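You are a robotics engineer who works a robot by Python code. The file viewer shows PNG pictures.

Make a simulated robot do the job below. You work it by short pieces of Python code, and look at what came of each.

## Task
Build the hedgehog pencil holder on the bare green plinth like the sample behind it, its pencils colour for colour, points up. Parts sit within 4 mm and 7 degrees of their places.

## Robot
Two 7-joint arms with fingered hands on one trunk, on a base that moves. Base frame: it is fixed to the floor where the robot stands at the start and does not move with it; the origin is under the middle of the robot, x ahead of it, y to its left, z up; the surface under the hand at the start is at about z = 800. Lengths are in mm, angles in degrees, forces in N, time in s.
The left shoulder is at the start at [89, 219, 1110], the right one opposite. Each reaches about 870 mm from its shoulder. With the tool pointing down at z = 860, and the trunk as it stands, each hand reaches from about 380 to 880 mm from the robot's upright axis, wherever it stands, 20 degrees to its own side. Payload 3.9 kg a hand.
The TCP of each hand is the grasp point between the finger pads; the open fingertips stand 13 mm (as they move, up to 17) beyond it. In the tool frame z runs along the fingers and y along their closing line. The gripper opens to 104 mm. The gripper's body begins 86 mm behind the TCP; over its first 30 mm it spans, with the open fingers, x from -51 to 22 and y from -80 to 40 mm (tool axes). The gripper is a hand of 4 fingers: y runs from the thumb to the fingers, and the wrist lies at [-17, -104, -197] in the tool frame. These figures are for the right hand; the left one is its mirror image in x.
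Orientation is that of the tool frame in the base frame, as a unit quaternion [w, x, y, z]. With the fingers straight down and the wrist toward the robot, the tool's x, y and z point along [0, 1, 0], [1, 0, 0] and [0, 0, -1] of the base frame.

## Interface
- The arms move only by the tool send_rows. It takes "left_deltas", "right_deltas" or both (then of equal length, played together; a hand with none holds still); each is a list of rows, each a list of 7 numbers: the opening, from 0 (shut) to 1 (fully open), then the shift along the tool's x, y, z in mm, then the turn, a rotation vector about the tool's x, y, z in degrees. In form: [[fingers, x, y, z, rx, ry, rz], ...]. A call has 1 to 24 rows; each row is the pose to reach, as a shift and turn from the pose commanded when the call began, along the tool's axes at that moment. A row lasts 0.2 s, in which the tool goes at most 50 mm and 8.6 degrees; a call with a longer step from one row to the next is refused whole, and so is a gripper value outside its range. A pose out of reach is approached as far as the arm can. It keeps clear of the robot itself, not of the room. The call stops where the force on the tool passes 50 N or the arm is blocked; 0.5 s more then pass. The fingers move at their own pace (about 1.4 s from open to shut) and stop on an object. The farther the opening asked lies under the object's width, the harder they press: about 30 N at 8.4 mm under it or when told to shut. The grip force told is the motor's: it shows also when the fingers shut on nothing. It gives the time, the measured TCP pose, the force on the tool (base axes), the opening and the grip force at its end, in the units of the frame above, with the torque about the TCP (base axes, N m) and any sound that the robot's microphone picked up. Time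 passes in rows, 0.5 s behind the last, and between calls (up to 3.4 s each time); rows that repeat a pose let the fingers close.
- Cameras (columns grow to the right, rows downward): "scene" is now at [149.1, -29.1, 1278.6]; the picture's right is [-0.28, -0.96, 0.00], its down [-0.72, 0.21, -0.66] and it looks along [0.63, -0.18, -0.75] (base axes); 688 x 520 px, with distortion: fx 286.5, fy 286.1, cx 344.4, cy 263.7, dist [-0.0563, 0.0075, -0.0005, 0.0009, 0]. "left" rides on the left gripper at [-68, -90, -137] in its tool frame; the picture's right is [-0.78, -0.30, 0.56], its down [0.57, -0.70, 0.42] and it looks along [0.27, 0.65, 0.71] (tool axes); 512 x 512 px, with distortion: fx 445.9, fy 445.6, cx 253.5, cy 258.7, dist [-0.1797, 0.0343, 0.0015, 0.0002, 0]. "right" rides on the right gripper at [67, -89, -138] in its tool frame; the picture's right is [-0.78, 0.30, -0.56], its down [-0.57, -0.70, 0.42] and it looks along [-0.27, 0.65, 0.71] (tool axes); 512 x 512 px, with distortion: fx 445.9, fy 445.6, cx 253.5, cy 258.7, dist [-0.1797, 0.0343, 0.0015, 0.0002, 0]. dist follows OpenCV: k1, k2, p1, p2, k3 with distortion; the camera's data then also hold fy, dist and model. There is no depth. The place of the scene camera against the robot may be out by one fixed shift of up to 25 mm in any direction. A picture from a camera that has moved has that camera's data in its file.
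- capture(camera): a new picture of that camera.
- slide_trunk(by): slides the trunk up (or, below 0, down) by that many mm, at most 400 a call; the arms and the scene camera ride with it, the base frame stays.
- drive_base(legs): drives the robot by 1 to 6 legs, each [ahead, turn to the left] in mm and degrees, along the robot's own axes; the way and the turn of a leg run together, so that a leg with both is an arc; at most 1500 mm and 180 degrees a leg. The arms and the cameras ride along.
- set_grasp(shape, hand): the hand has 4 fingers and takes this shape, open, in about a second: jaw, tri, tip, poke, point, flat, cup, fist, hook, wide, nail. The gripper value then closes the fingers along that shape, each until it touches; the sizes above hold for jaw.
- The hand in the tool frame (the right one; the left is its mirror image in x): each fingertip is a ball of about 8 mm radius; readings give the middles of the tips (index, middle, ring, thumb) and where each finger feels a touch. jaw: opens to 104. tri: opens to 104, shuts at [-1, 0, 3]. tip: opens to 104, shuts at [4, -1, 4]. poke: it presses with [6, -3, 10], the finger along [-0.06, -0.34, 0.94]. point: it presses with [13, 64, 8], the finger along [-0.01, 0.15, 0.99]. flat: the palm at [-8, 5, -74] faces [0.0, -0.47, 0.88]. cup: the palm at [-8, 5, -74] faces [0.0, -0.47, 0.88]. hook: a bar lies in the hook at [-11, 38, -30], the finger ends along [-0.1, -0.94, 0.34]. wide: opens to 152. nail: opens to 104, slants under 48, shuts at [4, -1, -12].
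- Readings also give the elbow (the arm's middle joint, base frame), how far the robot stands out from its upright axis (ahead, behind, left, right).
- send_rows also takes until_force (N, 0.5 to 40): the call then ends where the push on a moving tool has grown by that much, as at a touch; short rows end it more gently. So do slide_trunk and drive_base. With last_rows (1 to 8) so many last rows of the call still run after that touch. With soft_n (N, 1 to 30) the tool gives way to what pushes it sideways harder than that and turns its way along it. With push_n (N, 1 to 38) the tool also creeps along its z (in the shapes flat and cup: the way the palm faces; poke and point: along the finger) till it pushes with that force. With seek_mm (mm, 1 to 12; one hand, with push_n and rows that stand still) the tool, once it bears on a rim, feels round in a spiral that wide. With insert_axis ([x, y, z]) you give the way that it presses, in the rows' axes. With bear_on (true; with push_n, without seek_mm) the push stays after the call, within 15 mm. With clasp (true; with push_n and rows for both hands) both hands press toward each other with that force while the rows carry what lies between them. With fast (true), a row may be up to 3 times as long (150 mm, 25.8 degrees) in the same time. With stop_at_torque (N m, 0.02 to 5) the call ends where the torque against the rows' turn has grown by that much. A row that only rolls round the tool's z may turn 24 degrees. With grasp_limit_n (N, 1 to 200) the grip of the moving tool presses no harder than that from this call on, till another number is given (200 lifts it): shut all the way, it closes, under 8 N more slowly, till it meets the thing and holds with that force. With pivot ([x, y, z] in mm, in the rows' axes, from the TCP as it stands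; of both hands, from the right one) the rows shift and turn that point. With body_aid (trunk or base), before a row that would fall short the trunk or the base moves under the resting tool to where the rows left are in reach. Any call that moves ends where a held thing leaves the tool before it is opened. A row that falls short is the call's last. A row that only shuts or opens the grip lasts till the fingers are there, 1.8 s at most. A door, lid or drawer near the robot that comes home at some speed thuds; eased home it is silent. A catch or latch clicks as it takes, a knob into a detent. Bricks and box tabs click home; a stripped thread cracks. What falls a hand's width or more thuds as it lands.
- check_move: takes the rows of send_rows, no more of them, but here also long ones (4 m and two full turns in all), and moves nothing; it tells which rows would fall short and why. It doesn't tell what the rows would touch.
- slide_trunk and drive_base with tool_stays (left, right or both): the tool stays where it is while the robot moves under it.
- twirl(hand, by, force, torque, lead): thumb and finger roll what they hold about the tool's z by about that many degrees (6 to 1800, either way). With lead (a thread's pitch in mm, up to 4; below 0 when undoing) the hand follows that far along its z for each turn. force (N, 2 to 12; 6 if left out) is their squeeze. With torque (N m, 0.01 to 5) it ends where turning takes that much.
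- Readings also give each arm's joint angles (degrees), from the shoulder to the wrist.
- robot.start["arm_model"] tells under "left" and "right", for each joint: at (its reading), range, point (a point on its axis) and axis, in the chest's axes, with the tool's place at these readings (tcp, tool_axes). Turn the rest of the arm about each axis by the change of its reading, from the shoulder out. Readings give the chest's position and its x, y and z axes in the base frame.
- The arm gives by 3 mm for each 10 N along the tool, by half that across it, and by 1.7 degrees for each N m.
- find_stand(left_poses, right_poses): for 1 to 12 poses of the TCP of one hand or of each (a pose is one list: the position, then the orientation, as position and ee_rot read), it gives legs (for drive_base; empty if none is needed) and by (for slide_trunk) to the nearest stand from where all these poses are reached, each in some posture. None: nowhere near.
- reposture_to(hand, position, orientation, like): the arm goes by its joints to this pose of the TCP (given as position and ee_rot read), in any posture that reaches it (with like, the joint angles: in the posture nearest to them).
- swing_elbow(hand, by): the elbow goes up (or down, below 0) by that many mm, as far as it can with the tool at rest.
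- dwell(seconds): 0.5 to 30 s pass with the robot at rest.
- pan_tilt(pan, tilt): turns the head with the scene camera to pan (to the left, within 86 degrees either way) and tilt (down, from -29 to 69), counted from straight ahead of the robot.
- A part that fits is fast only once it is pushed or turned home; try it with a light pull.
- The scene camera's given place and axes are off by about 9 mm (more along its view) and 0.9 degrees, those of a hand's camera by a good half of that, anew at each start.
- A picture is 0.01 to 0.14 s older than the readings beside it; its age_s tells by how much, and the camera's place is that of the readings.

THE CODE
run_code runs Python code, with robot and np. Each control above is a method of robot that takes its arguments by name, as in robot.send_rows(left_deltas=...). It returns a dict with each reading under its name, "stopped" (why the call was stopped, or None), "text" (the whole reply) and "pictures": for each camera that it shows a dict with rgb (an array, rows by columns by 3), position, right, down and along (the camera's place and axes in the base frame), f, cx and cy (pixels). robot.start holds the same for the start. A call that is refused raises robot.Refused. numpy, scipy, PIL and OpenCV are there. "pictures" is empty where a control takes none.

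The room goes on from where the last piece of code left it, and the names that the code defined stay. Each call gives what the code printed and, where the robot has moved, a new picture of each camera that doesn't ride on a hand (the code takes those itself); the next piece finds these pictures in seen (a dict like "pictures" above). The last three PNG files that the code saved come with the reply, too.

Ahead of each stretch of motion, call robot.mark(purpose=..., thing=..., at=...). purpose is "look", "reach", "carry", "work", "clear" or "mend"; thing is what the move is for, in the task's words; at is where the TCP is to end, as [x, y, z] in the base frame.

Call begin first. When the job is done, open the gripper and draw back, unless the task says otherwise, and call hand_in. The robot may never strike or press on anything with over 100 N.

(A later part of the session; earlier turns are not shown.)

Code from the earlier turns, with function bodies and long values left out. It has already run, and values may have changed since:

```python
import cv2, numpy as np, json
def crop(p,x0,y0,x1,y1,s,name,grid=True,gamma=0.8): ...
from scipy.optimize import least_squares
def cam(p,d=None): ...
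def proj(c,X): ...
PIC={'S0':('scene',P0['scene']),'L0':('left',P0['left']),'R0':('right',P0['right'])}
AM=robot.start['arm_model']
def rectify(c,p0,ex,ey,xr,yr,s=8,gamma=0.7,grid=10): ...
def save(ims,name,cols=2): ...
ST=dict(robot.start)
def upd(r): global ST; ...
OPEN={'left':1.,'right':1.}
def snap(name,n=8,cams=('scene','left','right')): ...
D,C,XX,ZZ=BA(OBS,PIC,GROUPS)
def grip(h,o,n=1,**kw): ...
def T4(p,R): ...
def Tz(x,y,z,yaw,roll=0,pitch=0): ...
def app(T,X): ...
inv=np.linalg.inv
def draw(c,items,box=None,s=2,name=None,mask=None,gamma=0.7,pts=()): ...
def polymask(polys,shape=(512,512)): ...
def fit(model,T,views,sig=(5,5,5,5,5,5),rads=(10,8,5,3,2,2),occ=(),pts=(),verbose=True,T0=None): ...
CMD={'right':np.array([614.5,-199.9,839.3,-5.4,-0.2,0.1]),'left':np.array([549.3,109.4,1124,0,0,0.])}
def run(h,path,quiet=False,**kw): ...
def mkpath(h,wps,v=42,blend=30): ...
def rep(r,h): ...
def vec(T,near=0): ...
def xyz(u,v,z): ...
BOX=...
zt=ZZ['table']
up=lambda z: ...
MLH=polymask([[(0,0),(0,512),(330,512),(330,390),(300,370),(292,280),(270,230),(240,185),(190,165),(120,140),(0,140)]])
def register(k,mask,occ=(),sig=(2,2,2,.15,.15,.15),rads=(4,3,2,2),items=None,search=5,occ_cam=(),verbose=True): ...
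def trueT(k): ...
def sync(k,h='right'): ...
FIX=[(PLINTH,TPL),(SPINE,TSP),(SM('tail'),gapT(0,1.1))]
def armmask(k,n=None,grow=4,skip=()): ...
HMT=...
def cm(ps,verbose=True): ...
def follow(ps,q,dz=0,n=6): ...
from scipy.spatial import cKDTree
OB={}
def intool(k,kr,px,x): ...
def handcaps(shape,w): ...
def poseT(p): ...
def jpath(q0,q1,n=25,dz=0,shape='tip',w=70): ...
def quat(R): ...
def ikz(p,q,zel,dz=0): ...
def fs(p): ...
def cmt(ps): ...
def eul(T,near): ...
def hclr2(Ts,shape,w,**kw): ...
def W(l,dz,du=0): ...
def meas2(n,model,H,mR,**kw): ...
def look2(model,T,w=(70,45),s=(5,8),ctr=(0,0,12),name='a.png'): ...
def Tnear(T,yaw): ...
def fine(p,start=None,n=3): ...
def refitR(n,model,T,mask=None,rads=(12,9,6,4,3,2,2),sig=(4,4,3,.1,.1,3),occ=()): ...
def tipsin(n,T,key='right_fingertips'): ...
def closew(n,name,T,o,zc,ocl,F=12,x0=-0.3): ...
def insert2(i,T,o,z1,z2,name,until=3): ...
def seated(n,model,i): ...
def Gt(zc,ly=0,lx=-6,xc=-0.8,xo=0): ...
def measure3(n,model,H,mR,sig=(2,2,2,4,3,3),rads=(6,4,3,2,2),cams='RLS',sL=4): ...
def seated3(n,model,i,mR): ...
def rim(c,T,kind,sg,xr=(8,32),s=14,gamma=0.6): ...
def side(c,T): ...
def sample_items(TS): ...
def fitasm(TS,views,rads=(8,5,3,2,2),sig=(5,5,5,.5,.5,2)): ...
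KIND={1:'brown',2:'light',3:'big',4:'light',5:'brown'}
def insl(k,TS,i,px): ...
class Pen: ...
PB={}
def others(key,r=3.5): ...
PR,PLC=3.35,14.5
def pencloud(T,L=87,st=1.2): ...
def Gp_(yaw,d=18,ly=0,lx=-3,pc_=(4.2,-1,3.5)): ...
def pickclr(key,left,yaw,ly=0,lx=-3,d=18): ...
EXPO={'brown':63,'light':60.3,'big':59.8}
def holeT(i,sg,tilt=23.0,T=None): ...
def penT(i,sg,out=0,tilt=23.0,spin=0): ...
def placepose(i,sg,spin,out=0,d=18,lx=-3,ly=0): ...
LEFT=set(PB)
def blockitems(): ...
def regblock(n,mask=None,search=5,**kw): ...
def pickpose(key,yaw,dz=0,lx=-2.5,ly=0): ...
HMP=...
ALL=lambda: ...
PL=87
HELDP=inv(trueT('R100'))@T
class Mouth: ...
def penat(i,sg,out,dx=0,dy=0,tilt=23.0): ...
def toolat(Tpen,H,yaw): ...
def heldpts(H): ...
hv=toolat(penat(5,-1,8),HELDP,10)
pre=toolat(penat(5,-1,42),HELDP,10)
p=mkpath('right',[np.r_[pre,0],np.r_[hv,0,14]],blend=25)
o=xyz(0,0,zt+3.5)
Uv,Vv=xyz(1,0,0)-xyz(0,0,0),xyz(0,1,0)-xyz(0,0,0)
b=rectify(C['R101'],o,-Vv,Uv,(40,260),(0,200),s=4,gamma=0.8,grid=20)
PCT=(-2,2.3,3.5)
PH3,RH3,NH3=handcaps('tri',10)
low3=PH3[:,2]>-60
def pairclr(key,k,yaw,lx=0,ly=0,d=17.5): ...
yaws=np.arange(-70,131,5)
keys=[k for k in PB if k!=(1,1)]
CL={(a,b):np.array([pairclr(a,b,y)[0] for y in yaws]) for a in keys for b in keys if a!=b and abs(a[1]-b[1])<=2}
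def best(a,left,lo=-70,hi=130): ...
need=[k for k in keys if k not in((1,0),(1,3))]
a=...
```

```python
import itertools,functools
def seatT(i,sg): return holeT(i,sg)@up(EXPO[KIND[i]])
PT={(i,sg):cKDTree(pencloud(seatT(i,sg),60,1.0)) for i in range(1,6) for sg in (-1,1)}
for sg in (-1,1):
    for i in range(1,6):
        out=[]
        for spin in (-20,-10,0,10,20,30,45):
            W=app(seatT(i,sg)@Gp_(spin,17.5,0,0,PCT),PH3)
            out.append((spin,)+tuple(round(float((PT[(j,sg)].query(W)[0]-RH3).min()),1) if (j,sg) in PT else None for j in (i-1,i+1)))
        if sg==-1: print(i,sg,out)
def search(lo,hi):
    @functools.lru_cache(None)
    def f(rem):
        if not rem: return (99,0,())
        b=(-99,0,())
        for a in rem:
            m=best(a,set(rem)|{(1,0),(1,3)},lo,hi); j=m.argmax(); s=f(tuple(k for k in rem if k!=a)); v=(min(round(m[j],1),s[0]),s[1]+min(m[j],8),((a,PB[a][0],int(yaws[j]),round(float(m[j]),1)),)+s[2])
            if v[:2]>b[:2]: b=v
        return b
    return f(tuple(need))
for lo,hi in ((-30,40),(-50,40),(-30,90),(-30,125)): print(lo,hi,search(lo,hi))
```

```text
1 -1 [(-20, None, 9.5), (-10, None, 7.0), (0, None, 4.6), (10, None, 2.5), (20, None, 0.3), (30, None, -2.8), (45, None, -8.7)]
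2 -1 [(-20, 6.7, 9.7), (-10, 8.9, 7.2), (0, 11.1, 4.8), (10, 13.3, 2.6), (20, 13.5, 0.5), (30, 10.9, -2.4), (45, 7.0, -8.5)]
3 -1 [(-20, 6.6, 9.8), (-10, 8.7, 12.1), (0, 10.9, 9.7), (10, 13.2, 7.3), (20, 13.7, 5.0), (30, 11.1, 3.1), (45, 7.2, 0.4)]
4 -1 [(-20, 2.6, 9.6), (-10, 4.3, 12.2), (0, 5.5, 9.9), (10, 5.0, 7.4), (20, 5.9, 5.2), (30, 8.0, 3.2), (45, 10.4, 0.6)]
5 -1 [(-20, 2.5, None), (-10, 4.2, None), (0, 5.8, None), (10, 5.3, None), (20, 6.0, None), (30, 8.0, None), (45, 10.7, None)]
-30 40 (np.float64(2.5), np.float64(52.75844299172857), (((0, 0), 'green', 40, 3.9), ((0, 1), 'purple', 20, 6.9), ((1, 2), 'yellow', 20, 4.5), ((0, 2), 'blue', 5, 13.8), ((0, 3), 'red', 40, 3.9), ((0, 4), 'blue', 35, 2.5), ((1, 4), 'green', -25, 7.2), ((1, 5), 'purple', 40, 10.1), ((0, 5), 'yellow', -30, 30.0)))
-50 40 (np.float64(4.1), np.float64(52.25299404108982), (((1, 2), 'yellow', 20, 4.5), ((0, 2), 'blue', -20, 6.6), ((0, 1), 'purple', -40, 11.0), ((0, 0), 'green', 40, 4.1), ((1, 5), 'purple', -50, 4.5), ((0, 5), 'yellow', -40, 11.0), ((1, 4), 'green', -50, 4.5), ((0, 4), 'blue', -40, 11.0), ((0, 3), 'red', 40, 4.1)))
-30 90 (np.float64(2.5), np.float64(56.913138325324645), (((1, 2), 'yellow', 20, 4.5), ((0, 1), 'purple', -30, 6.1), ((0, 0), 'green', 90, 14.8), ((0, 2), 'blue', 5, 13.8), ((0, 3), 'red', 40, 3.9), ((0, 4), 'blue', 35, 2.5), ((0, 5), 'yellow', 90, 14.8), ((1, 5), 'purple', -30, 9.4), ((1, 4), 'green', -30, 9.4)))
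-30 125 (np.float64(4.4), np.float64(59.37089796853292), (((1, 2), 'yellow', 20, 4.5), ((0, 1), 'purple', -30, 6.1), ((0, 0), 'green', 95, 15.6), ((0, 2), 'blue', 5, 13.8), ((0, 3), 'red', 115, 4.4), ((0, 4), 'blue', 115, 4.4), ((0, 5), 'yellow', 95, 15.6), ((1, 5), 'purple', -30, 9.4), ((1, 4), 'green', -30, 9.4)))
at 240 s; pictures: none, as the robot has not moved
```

```python
def evalorder(order,lo=-55,hi=100):
    left=set(keys)
    for a in order:
        m=best(a,left-{a},lo,hi); print(a,PB[a][0],[(int(y),round(float(x),1)) for y,x in zip(yaws,m) if x>3]); left.discard(a)
evalorder([(0,1),(0,2),(0,0),(1,2),(0,3),(1,5),(0,4),(1,4),(0,5)])
def pickpose(key,yaw,dz=0,lx=0,ly=0,d=17.5): return vec(up(dz)@PB[key][1]@Gp_(yaw,d,ly,lx,PCT),yaw)
q=np.array(ST['right_joint angles']); print(q, np.array(AM['right']['range']).tolist())
for k,y in (((0,1),-25),((1,5),-50),((1,4),-45),((0,0),80),((0,3),60)):
    print(k,y); follow([CMD['right'],pickpose(k,y,60),pickpose(k,y)],q,180); cm([pickpose(k,y,60),pickpose(k,y)])
for i,sg in ((1,-1),(5,-1),(1,1),(5,1)):
    p_=vec(seatT(i,sg)@Gp_(5,17.5,0,0,PCT),0); follow([pickpose((0,1),-25,100),p_],follow([CMD['right'],pickpose((0,1),-25,100)],q,180),180); cm([pickpose((0,1),-25,100),p_])
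```

```text
(0, 1) purple [(-30, 4.1), (-25, 5.3), (-20, 4.1)]
(0, 2) blue [(35, 3.0), (40, 3.9)]
(0, 0) green [(35, 3.0), (40, 4.1), (45, 5.4), (50, 6.2), (55, 7.1), (60, 8.1), (65, 9.1), (70, 10.2), (75, 11.3), (80, 12.5), (85, 13.6), (90, 14.8), (95, 15.6), (100, 14.3)]
(1, 2) yellow [(-45, 3.4), (-40, 4.2), (-35, 5.1), (-30, 6.1), (-25, 7.2), (-20, 8.3), (-15, 9.4), (-10, 10.6), (-5, 11.3), (0, 9.6), (5, 8.0), (10, 6.6), (15, 5.4), (20, 4.5), (25, 4.0), (30, 3.9), (35, 4.4), (40, 3.9)]
(0, 3) red [(35, 3.0), (40, 3.9)]
(1, 5) purple [(-55, 4.0), (-50, 4.5), (-45, 3.0)]
(0, 4) blue []
(1, 4) green [(-55, 7.0), (-50, 8.4), (-45, 9.7), (-40, 11.1), (-35, 10.7), (-30, 9.4), (-25, 8.2), (-20, 7.0), (-15, 5.8), (-10, 4.6), (-5, 3.5)]
(0, 5) yellow [(-55, 30.0), (-50, 30.0), (-45, 30.0), (-40, 30.0), (-35, 30.0), (-30, 30.0), (-25, 30.0), (-20, 28.4), (-15, 26.7), (-10, 25.3), (-5, 24.0), (0, 22.1), (5, 20.4), (10, 19.2), (15, 18.4), (20, 18.1), (25, 18.4), (30, 19.2), (35, 20.5), (40, 22.2), (45, 21.7), (50, 20.8), (55, 20.3), (60, 20.3), (65, 20.8), (70, 21.8), (75, 23.0), (80, 22.2), (85, 21.4), (90, 21.1), (95, 21.3), (100, 22.2)]
[ 19.6  23.7 -63.9 118.8 -26.2 -83.5  56.7] [[-66.0, 170.0], [-23.0, 147.0], [-147.0, 147.0], [2.0, 144.0], [-164.0, 164.0], [-115.0, 115.0], [-172.0, 172.0]]
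(0, 1) -25
    worst 0.0 [-13.  14. -29. 122. -23. -81.  53.] elb [  25. -279.  995.] wrist [ 341. -167. 1076.]
    every row is in reach
(1, 5) -50
    worst 0.0 [-14.  10. -16. 120. -26. -86.  62.] elb [  22. -266.  994.] wrist [ 356. -233. 1076.]
    every row is in reach
(1, 4) -45
    worst 0.0 [-13.  11. -19. 119. -26. -86.  61.] elb [  28. -269.  993.] wrist [ 359. -216. 1076.]
    every row is in reach
(0, 0) 80
    worst 0.0 [ 18.  65. -41. 118.  84. -53. -42.] elb [ 163. -472. 1157.] wrist [ 449. -282. 1076.]
    every row is in reach
(0, 3) 60
    worst 0.0 [ -1.  76. -29. 125.  77. -41. -27.] elb [  92. -501. 1195.] wrist [ 386. -347. 1076.]
    every row is in reach
    worst 0.0 [ -7.   4. -25. 132. -26. -97.  39.] elb [  60. -231.  987.] wrist [ 341. -167. 1176.]
    worst 0.0 [ -4.   8. -54. 106. -55. -77.  71.] elb [  69. -240.  987.] wrist [ 296.    9. 1050.]
    every row is in reach
    worst 0.0 [ -7.   4. -25. 132. -26. -97.  39.] elb [  60. -231.  987.] wrist [ 341. -167. 1176.]
    worst 0.0 [ 13.  -2. -60.  87. -49. -84.  79.] elb [ 150. -185.  999.] wrist [ 330.  103. 1050.]
    every row is in reach
    worst 0.0 [ -7.   4. -25. 132. -26. -97.  39.] elb [  60. -231.  987.] wrist [ 341. -167. 1176.]
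    worst 0.0 [ 29.  15. -37.  96.  20. -99.  61.] elb [ 243. -268. 1043.] wrist [ 518.  -72. 1132.]
    every row is in reach
    worst 0.0 [ -7.   4. -25. 132. -26. -97.  39.] elb [  60. -231.  987.] wrist [ 341. -167. 1176.]
    worst 0.0 [ 45.   8. -46.  77.  25. -93.  70.] elb [ 297. -212. 1085.] wrist [ 552.   22. 1132.]
    every row is in reach
at 240 s; pictures: scene
```

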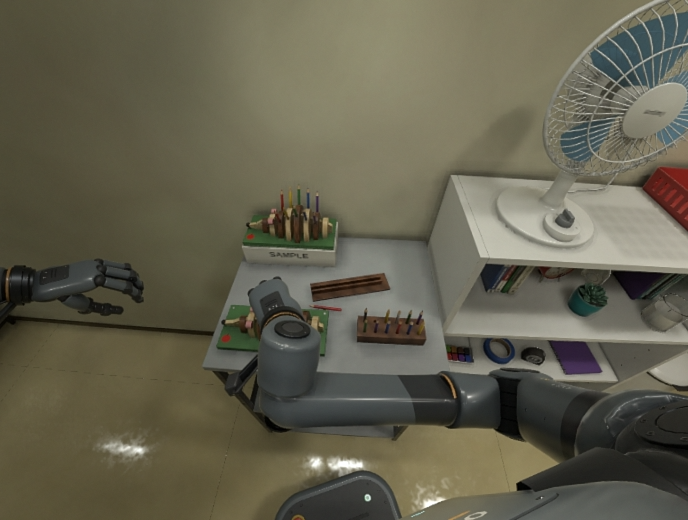

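```python
TFALL=None
key=(0,1); yw=-25; h0=pickpose(key,yw,34)
robot.mark(purpose='reach',thing='purple pencil',at=h0[:3].tolist())
r=upd(robot.set_grasp(shape='tri',hand='right')); OPEN['right']=1.0; rep(r,'right')
p=mkpath('right',[np.r_[h0+np.r_[0,0,32,0,0,0],0.1],np.r_[h0,0.1,20]],blend=25)
print(len(p),hclr2(fine(p),'tri',14,lim=20))
if cm(p): r=run('right',p)
print(ST['right_fingertips'])
snap(103)
regblock(103,HMT)
print(vec(trueT('R103'),yw).round(2),CMD['right'].round(2))
draw(C['R103'],blockitems(),(60,230,370,512),5,'a.png',HMT,gamma=0.6);
```

```text
t 240.8 stop: None | right [477.04, 13.62, 968.76, 9.92, -19.76, -11.22] F [0.3, 0.8, -0.7] T [-0.02, 0.02, 0.0] open 95.2 grip 0.0 {}
9 {'p01:idxtip': 15.1, 'p01:thumbtip': 15.8, 'p01:midtip': 14.3, 'p00:idxtip': 18.4, 'p02:midtip': 17.4, 'p10:idxtip': 19.8}
    every row is in reach
t 243.3 stop: None | right [446.64, -194.56, 913.98, -24.86, 0.23, -0.35] F [0.4, 0.1, -0.3] T [0.04, 0.0, -0.02] open 14.7 grip 2.8 {}
   err [3.43, 1.48, 0.36, 0.14, 0.23, -0.35]
[[7.8, 12.1, 2.8], [-10.3, 11.9, 3.7], [-29.6, -6.8, -54.6], [0.2, -16.0, 2.9]]
reg R103 [2.08, 0.87, -3.28, 0.03, -0.24, 0.04] n 716 med 0.35
[ 444.4 -194.1  916.8  -24.8    0.3   -0.1] [ 443.2 -196.   913.6  -25.     0.     0. ]
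at 243 s; pictures: scene, a.png
```

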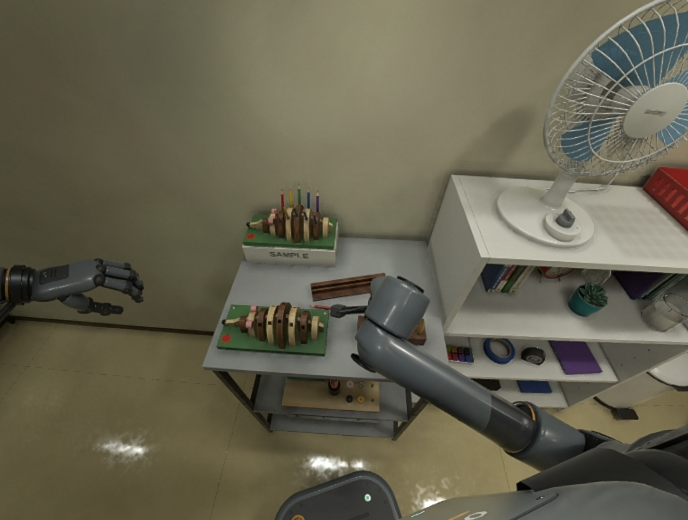

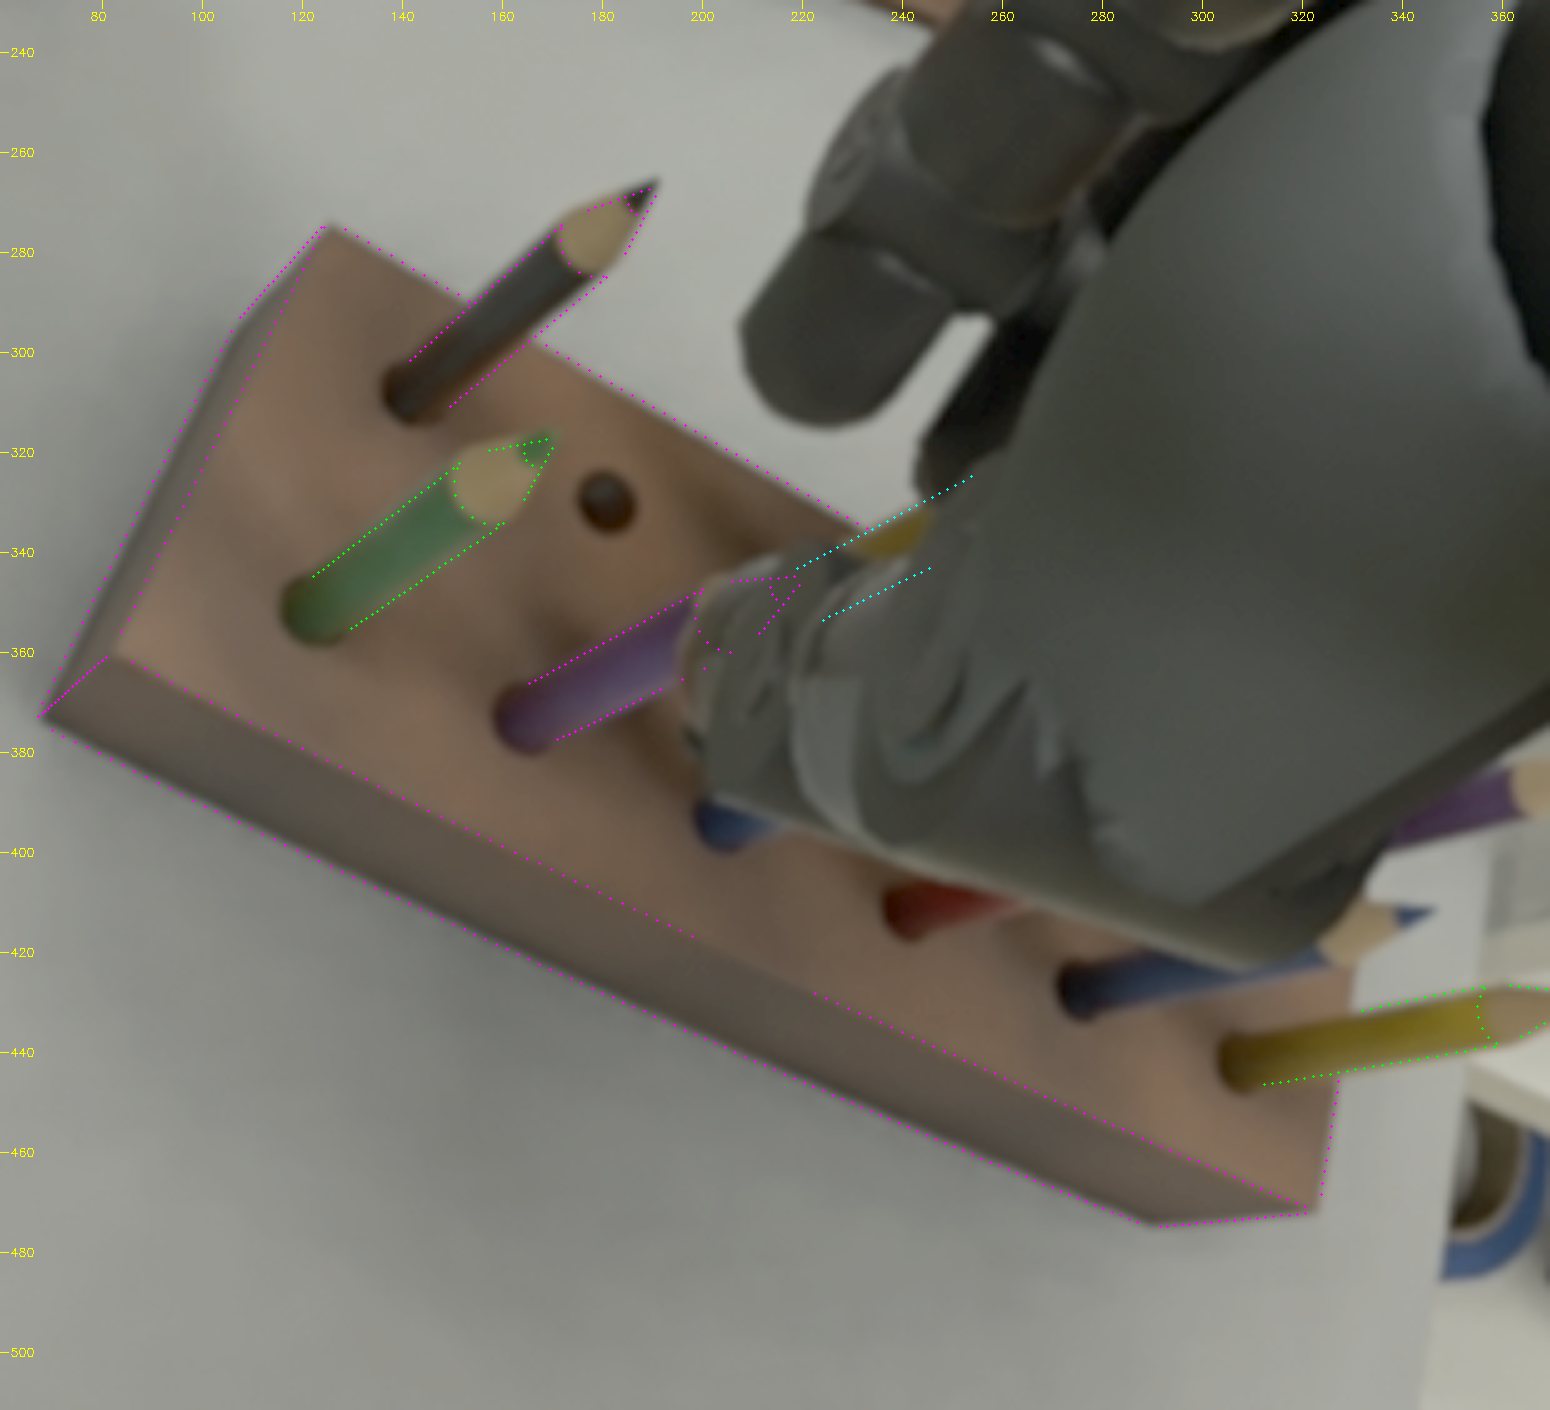

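```python
PCT=(-1.4,1.5,3.3); DP=19
def pickpose(key,yaw,dz=0,lx=0,ly=0): return vec(up(dz)@PB[key][1]@Gp_(yaw,DP,ly,lx,PCT),yaw)
sync('R103')
g=pickpose(key,yw); print(g.round(2))
p=mkpath('right',[np.r_[pickpose(key,yw,24),0.1,10],np.r_[g,0.1,8]],blend=4)
print(len(p),hclr2(fine(p),'tri',11,lim=6))
robot.mark(purpose='reach',thing='purple pencil',at=g[:3].tolist())
r=run('right',p,until_force=3); print(ST['right_fingertips'])
if not r['stopped']:
    snap(104,cams=('right',))
    grip('right',0.0,grasp_limit_n=3)
    snap(105,cams=('right',))
    regblock(104,HMT); regblock(105,HMT)
    for n in (104,105): print(vec(trueT('R%d'%n),12).round(2),'pencil point in tool',app(inv(trueT('R%d'%n)),PB[key][1][:3,3]).round(2))
    save([draw(C[k],blockitems(),(160,270,290,400),7,None,None,gamma=0.6) for k in ('R104','R105')],'a.png',2)
```

```text
sync [1.15, 1.94, 3.14, 0.23, 0.33, -0.15]
[ 443.7 -196.9  877.9  -25.     0.     0. ]
5 {'p01:thumbtip': 3.2, 'p01:idxtip': 4.2, 'p01:midtip': 3.8, 'p12:mid': 4.0, 'p12:midtip': 5.5, 'p10:idx': 5.6}
t 245.3 stop: None | right [444.06, -196.57, 875.42, -25.29, -0.09, 0.21] F [-0.6, 0.1, -0.2] T [-0.02, -0.01, -0.01] open 9.6 grip 0.1 {}
   err [0.37, 0.35, -2.49, -0.29, -0.09, 0.21]
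[[7.3, 13.4, 3.9], [-11.0, 13.6, 4.3], [-29.8, -6.8, -54.1], [0.0, -13.9, 3.1]]
t 246.2 stop: None | right [443.95, -196.56, 875.51, -25.3, -0.1, 0.22] F [0.6, 0.6, -0.5] T [-0.01, 0.01, 0.01] open 0.0 grip 2.8 {'right_mean force': [-0.13, -0.14, -0.02], 'right_touch': [[1.4, 5.1, 3.4], [-4.9, 5.5, 4.1], None, [-0.2, 0.6, 3.0]]}
[[7.8, 7.3, 3.5], [-10.8, 6.8, 4.8], [-29.6, -7.1, -56.2], [0.3, -7.1, 1.8]]
reg R104 [1.51, -0.38, -1.76, 0.04, -0.25, 0.07] n 677 med 0.37
reg R105 [1.45, -0.52, -1.65, 0.03, -0.23, 0.08] n 650 med 0.37
[ 443.6 -196.1  877.3  -25.2   -0.     0.4] pencil point in tool [ -2.    1.9 -16.3]
[ 443.7 -196.1  877.3  -25.2   -0.     0.4] pencil point in tool [ -2.    1.9 -16.3]
at 246 s; pictures: scene, a.png
```

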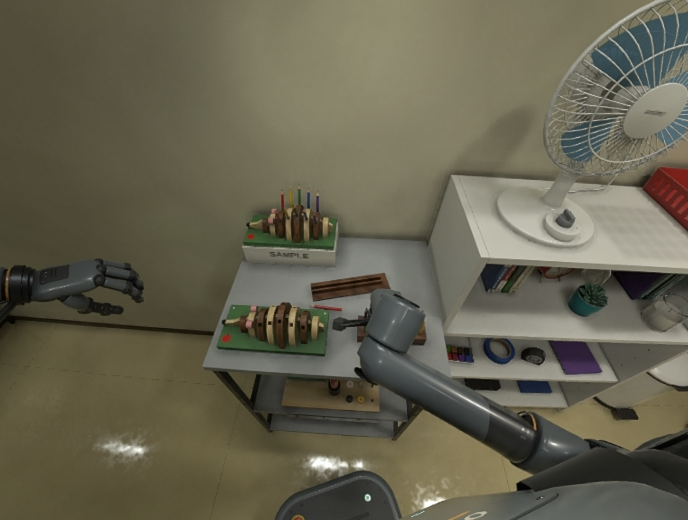

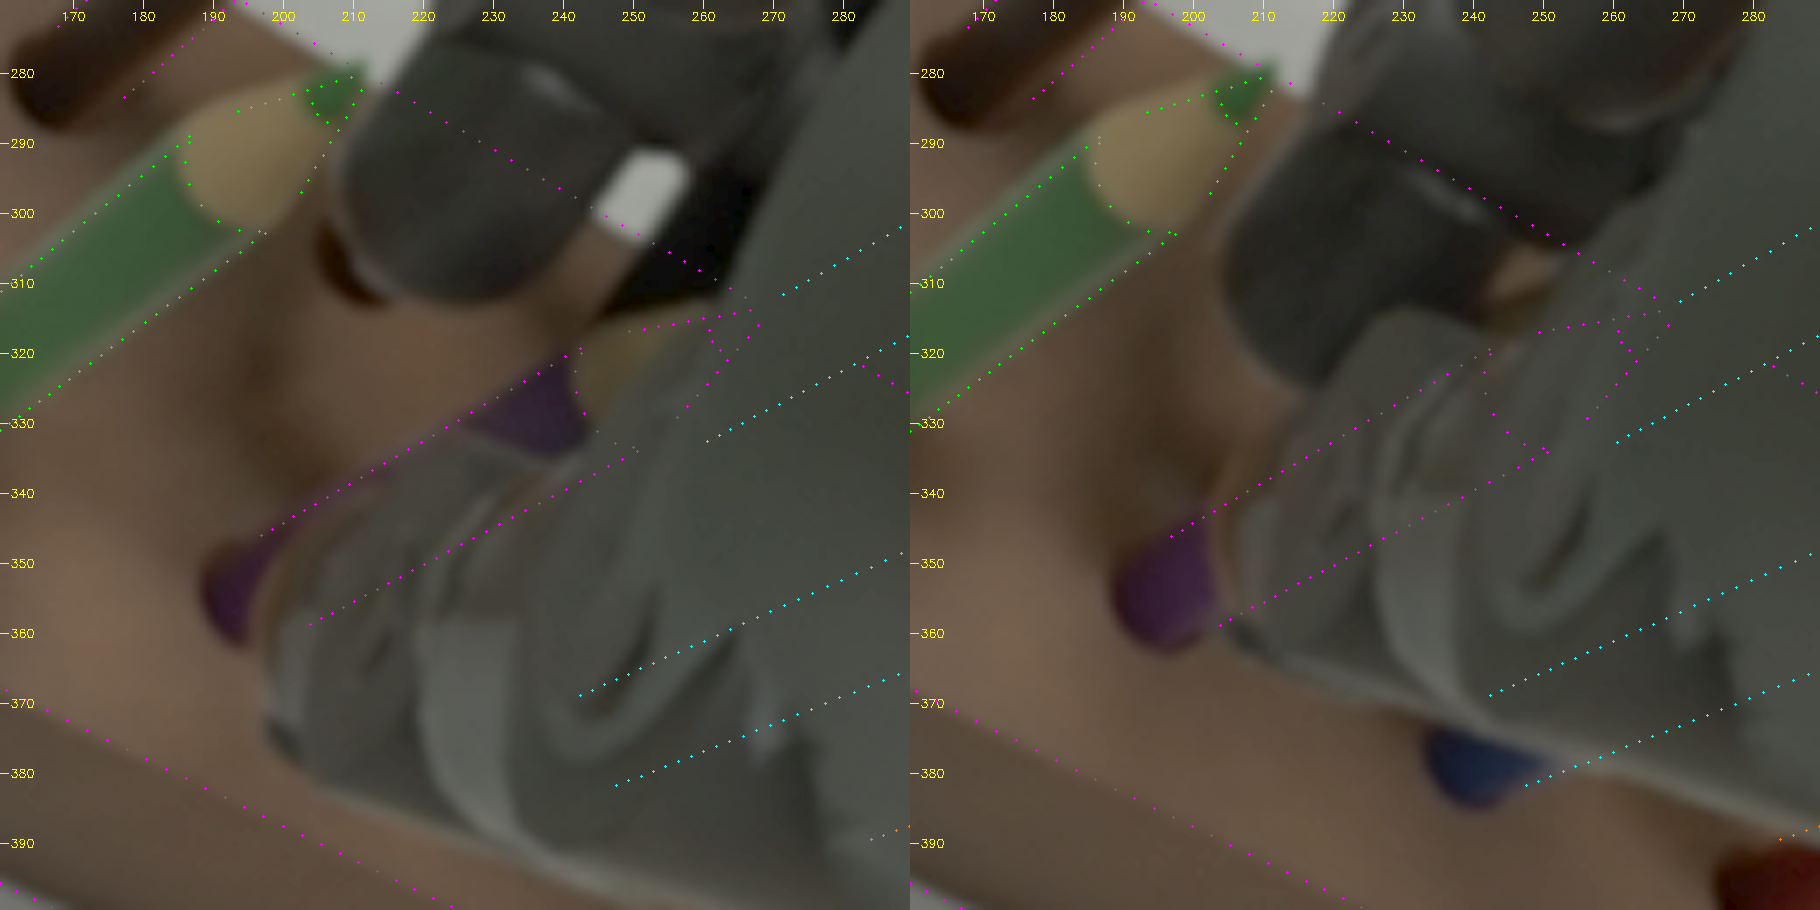

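```python
g=CMD['right'].copy(); top=g+np.r_[0,0,104,0,0,0]
robot.mark(purpose='carry',thing='purple pencil',at=top[:3].tolist())
p=mkpath('right',[np.r_[g+np.r_[0,0,20,0,0,0],0,4]],blend=5)
r=run('right',p)
print(ST['right_fingertips'],r.get('right_touch'))
snap(106,cams=('right','left'))
save([crop(C['R106']['rgb'],160,270,290,400,7,'tmp0.jpg',gamma=0.6),crop(C['L106']['rgb'],360,10,490,140,7,'tmp0.jpg',gamma=0.6)],'a.png',2)
```

```text
t 247.6 stop: None | right [444.91, -196.65, 896.91, -25.31, -0.25, 0.26] F [0.6, 0.5, 0.2] T [-0.02, 0.01, 0.01] open 0.0 grip 2.8 {'right_touch': [[1.7, 4.4, 4.0], [-5.2, 3.5, 3.6], None, [-1.0, 0.4, 3.2]]}
   err [1.23, 0.28, -1.0, -0.31, -0.25, 0.26]
[[6.0, 4.9, 4.8], [-11.5, 6.4, 3.3], [-29.8, -6.8, -59.1], [0.5, -5.8, 2.7]] [[1.7, 4.4, 4.0], [-5.2, 3.5, 3.6], None, [-1.0, 0.4, 3.2]]
at 248 s; pictures: scene, a.png
```

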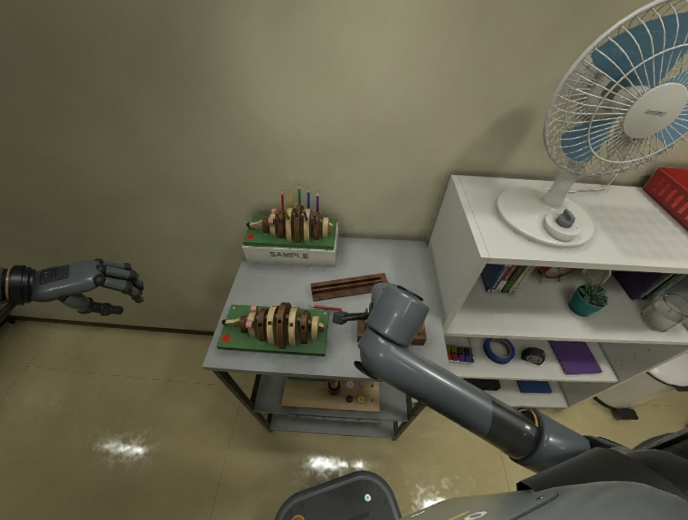

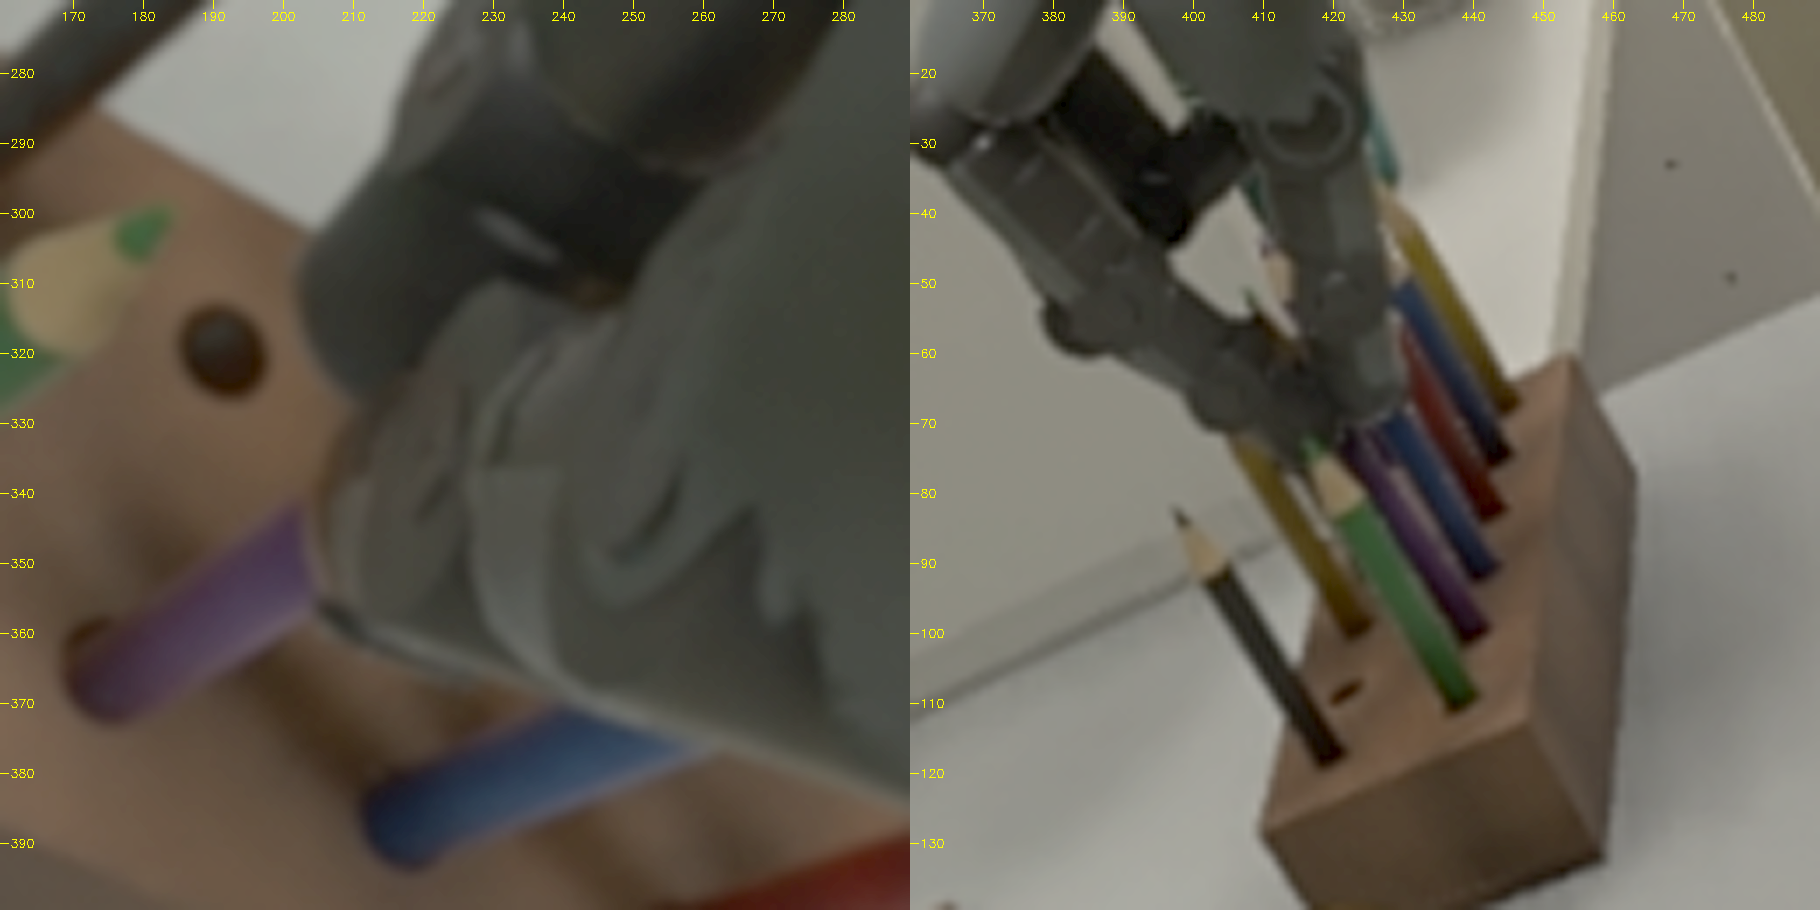

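```python
def cage(r):
    t=r.get('right_touch'); f=np.array(ST['right_fingertips'])
    if not t or any(t[i] is None for i in (0,1,3)): print('   touches',t); return
    P=np.array([t[i][:2] for i in (0,1,3)]); c=least_squares(lambda c:np.linalg.norm(P-c,axis=1)-3.5,P.mean(0)).x
    print('   cage centre',c.round(1),'yo %.1f'%((f[0,1]+f[1,1])/2-c[1]),'dy %.1f'%((f[0,1]+f[1,1])/2-f[3,1]),'spread %.1f'%(f[0,0]-f[1,0]),t)
r=grip('right',0.0,n=4,grasp_limit_n=1.6); cage(r)
snap(107,cams=('right',))
save([crop(C[k]['rgb'],160,270,290,400,7,'tmp0.jpg',gamma=0.6) for k in ('R106','R107')],'a.png',2)
```

```text
t 248.5 stop: None | right [444.87, -196.67, 896.67, -25.33, -0.21, 0.24] F [-0.3, -0.2, 0.6] T [-0.02, 0.0, 0.01] open 0.0 grip 2.0 {'right_mean force': [0.22, -0.14, -0.11], 'right_touch': [[1.7, 3.7, 4.4], [-6.2, 4.0, 3.7], None, [-2.9, 0.4, 4.2]]}
[[6.9, 6.1, 4.4], [-11.5, 6.4, 3.3], [-29.7, -6.8, -57.6], [0.5, -5.8, 2.7]]
   cage centre [-2.3  3.8] yo 2.4 dy 12.1 spread 18.4 [[1.7, 3.7, 4.4], [-6.2, 4.0, 3.7], None, [-2.9, 0.4, 4.2]]
at 249 s; pictures: scene, a.png
```

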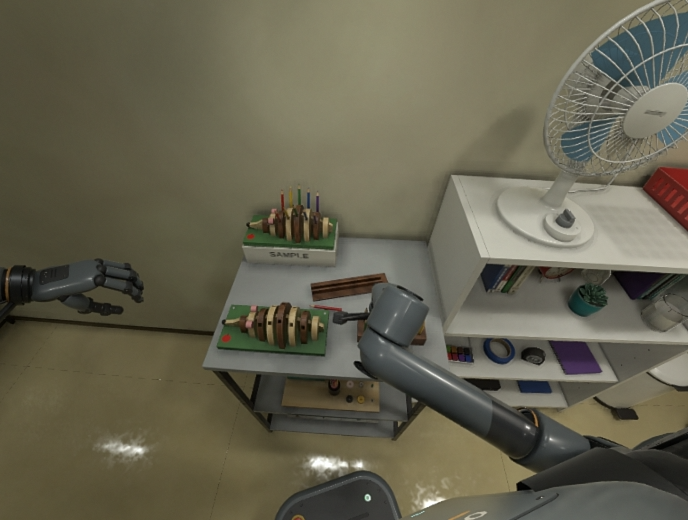

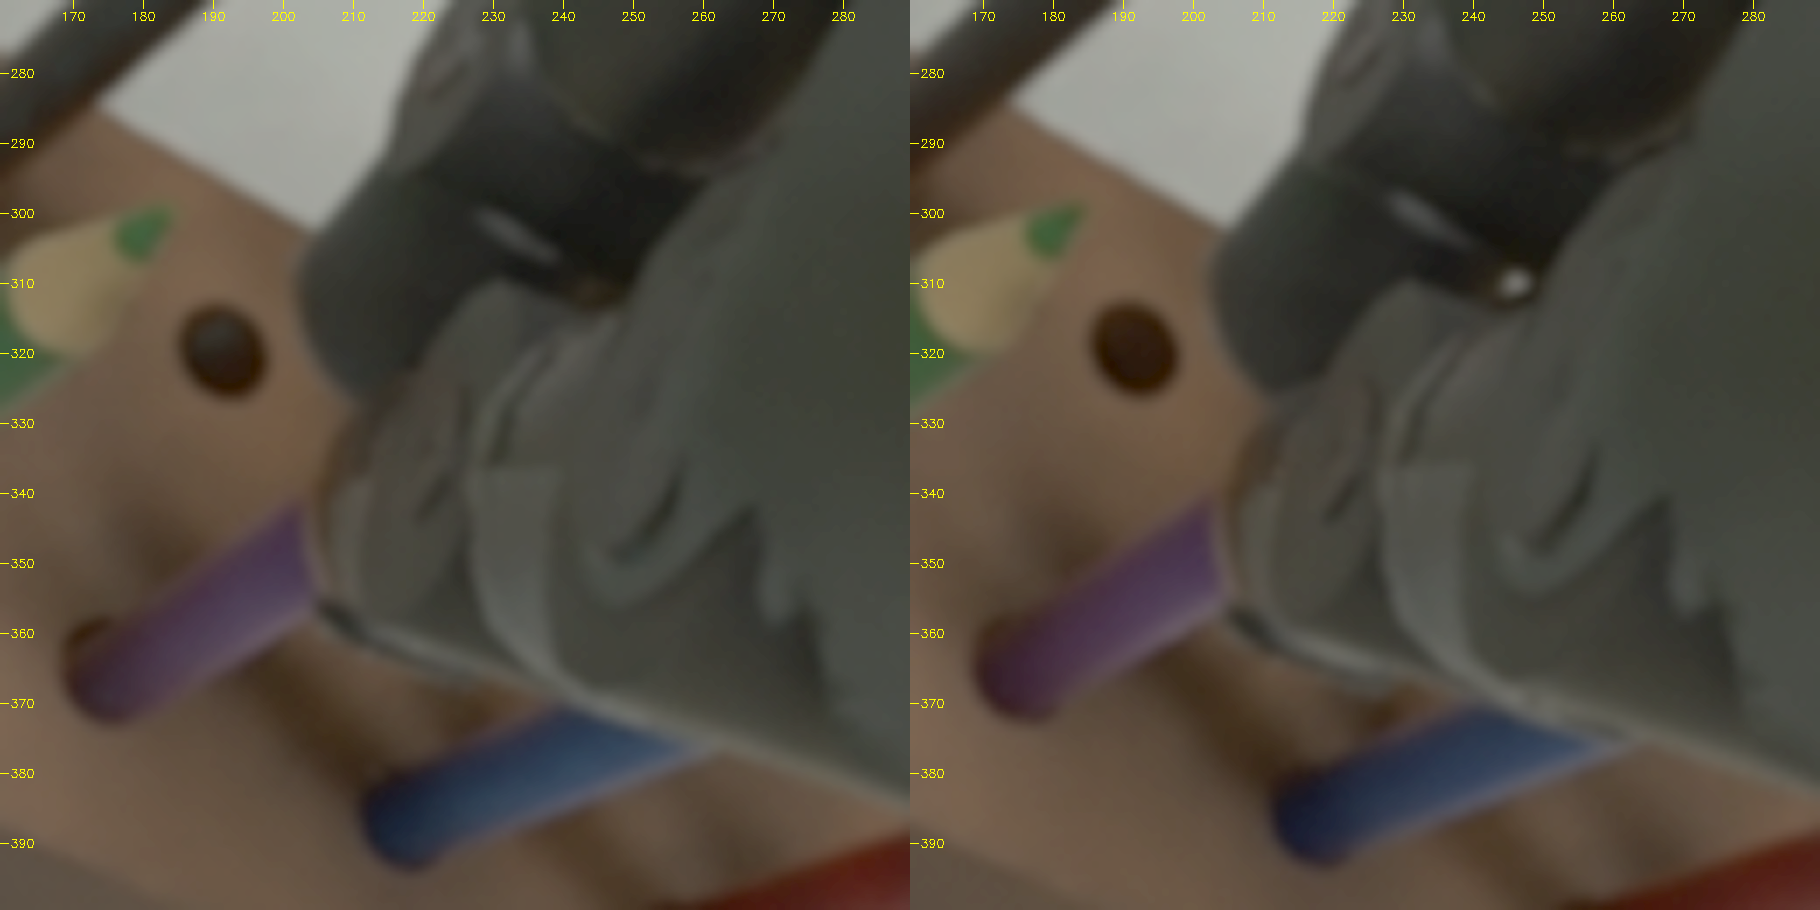

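```python
robot.mark(purpose='carry',thing='purple pencil',at=top[:3].tolist())
p=mkpath('right',[np.r_[g+np.r_[0,0,34,0,0,0],0,10],np.r_[top,0,25]],blend=5)
r=run('right',p); cage(r)
snap(108)
LEFT.discard(key); OB.pop('p01')
HMQ=polymask([[(198,305),(212,286),(216,262),(240,235),(265,195),(335,140),(365,122),(420,135),(512,160),(512,512),(440,512),(395,420),(305,402),(240,376),(201,361),(199,345),(202,332),(206,326),(201,320)]])
def regall(n,mR,cams='RLS',occ_cam=(),verbose=True):
    for c_ in cams:
        k=c_+str(n); C[k]=cam(PIC[k][1],D[PIC[k][0]])
        m=mR if c_=='R' else (armmask(k,grow=1)|MLH if c_=='L' else armmask(k,grow=2))
        register(k,m,items=ALL(),search=4 if c_!='S' else 2,verbose=verbose)
regall(108,HMQ)
def tipmask(k,n,r=12):
    "hides the fingers in camera k"
    P,R_,N=handcaps('tri',0); W=app(trueT('R%s'%n),P); c_=C[k]; Y=(W-c_['t'])@c_['R']; m=np.zeros(c_['rgb'].shape[:2],np.uint8)
    for u,y,rr in zip(proj(c_,W),Y,R_):
        if y[2]>40 and np.hypot(y[0],y[1])<1.5*y[2]: cv2.circle(m,(int(u[0]),int(u[1])),int((rr+2)*c_['K'][0,0]/y[2]+1),1,-1)
    return m>0
H0=T4([-2,3.6,-16],np.diag([1,-1,-1.]))
PEN=[Pen(3.45,PLC,PL)]
mL=tipmask('L108',108)
T=fit(PEN,trueT('R108')@H0,[(C['R108'],HMQ),(C['L108'],mL)],sig=(1,1,1.5,6,6,.01),rads=(12,8,5,3,2,2)); H=inv(trueT('R108'))@T
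print('point',H[:3,3].round(2),'axis',np.degrees(-H[:2,2]).round(1),'end',app(H,[0,0,-PL]).round(2))
u=proj(C['L108'],app(T,[0,0,-45]))[0].astype(int)
save([draw(C['R108'],[(PEN,T)],(140,290,260,410),7,None,HMQ,gamma=0.6),draw(C['L108'],[(PEN,T)],(u[0]-42,max(0,u[1]-42),u[0]+42,max(0,u[1]-42)+84),10,None,mL,gamma=0.6)],'a.png',2)
```

```text
t 249.9 stop: None | right [444.51, -196.76, 979.37, -25.31, -0.15, 0.16] F [0.7, 0.0, 0.0] T [-0.03, -0.01, 0.01] open 0.0 grip 2.1 {'right_touch': [[1.5, 4.0, 3.8], [-5.9, 3.5, 4.0], None, [-2.2, 0.1, 3.7]]}
   err [0.82, 0.17, -2.54, -0.31, -0.15, 0.16]
   cage centre [-2.2  3.6] yo 2.6 dy 12.9 spread 18.4 [[1.5, 4.0, 3.8], [-5.9, 3.5, 4.0], None, [-2.2, 0.1, 3.7]]
reg R108 [1.16, -0.21, -1.91, 0.02, -0.11, -0.0] n 1169 med 0.31
reg L108 [-0.2, -0.07, -1.74, 0.13, 0.03, 0.01] n 2179 med 0.18
reg S108 [0.27, -0.06, -0.59, -0.01, 0.0, 0.0] n 1523 med 0.08
fit [446.89, -199.79, 997.27, 64.75, 1.93, -0.27] n [47, 80] med px 0.16 sd [0.77, 0.74, 0.88, 0.65, 0.62, 0.01]
point [ -1.7   4.3 -16. ] axis [ 0. -2.] end [-1.6  1.2 71. ]
at 250 s; pictures: scene, a.png
```

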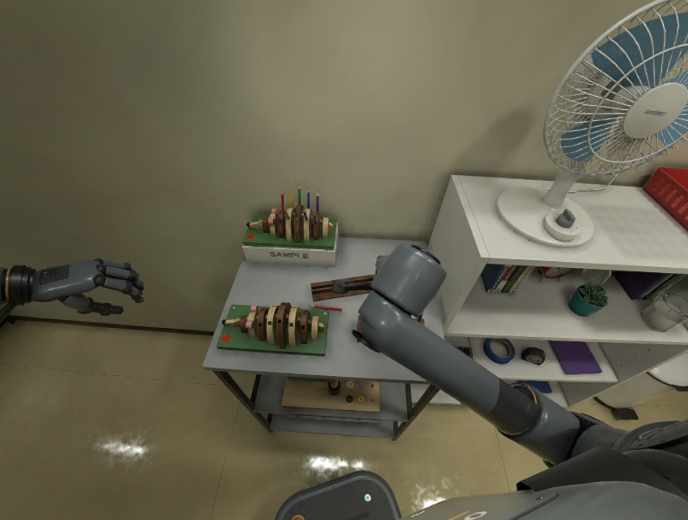

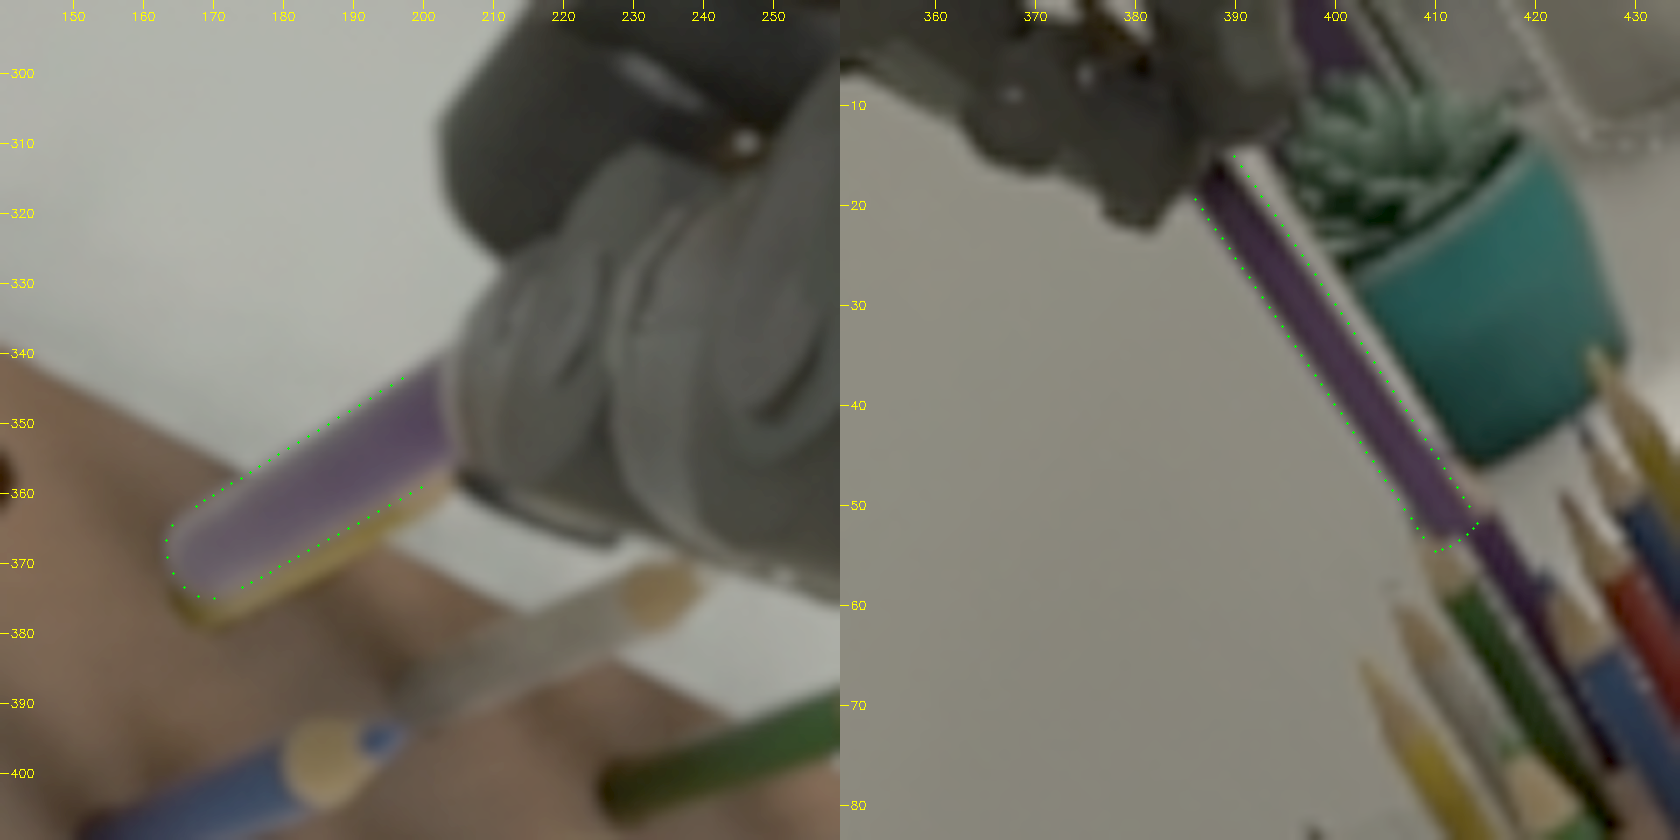

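```python
HELDP=H.copy(); i,sg=1,-1
hv=toolat(penat(i,sg,8),HELDP,-18); pre=toolat(penat(i,sg,42),HELDP,-18); print(hv.round(1),pre.round(1))
p=mkpath('right',[np.r_[pre,0,32],np.r_[hv,0,14]],blend=25)
print(len(p),hclr2(fine(p),'tri',0,lim=20,extra=heldpts(HELDP)))
robot.mark(purpose='carry',thing='purple pencil',at=hv[:3].tolist())
if cm(p): r=run('right',p); cage(r)
snap(109)
save([cv2.resize(C[k]['rgb'],None,fx=1.7,fy=1.7,interpolation=cv2.INTER_CUBIC) for k in ('R109','L109')],'a.png',2)
```

```text
[453.9 -21.4 936.5 -18.  -25.   -0.9] [441.4 -16.9 967.8 -18.  -25.   -0.9]
9 {'p00:held': 18.6, 'brownR:held': 9.2, 'lightB:held': 14.7}
    every row is in reach
t 252.2 stop: None | right [454.19, -20.81, 934.85, -18.12, -25.17, -0.94] F [0.3, 0.8, 0.0] T [0.0, -0.02, 0.02] open 0.0 grip 1.7 {'right_touch': [[1.4, 3.6, 4.4], [-6.2, 3.7, 3.6], None, [-2.6, -0.2, 4.1]]}
   err [0.32, 0.58, -1.69, -0.12, -0.15, -0.08]
   cage centre [-2.4  3.3] yo 2.9 dy 11.8 spread 18.4 [[1.4, 3.6, 4.4], [-6.2, 3.7, 3.6], None, [-2.6, -0.2, 4.1]]
at 252 s; pictures: scene, a.png
```

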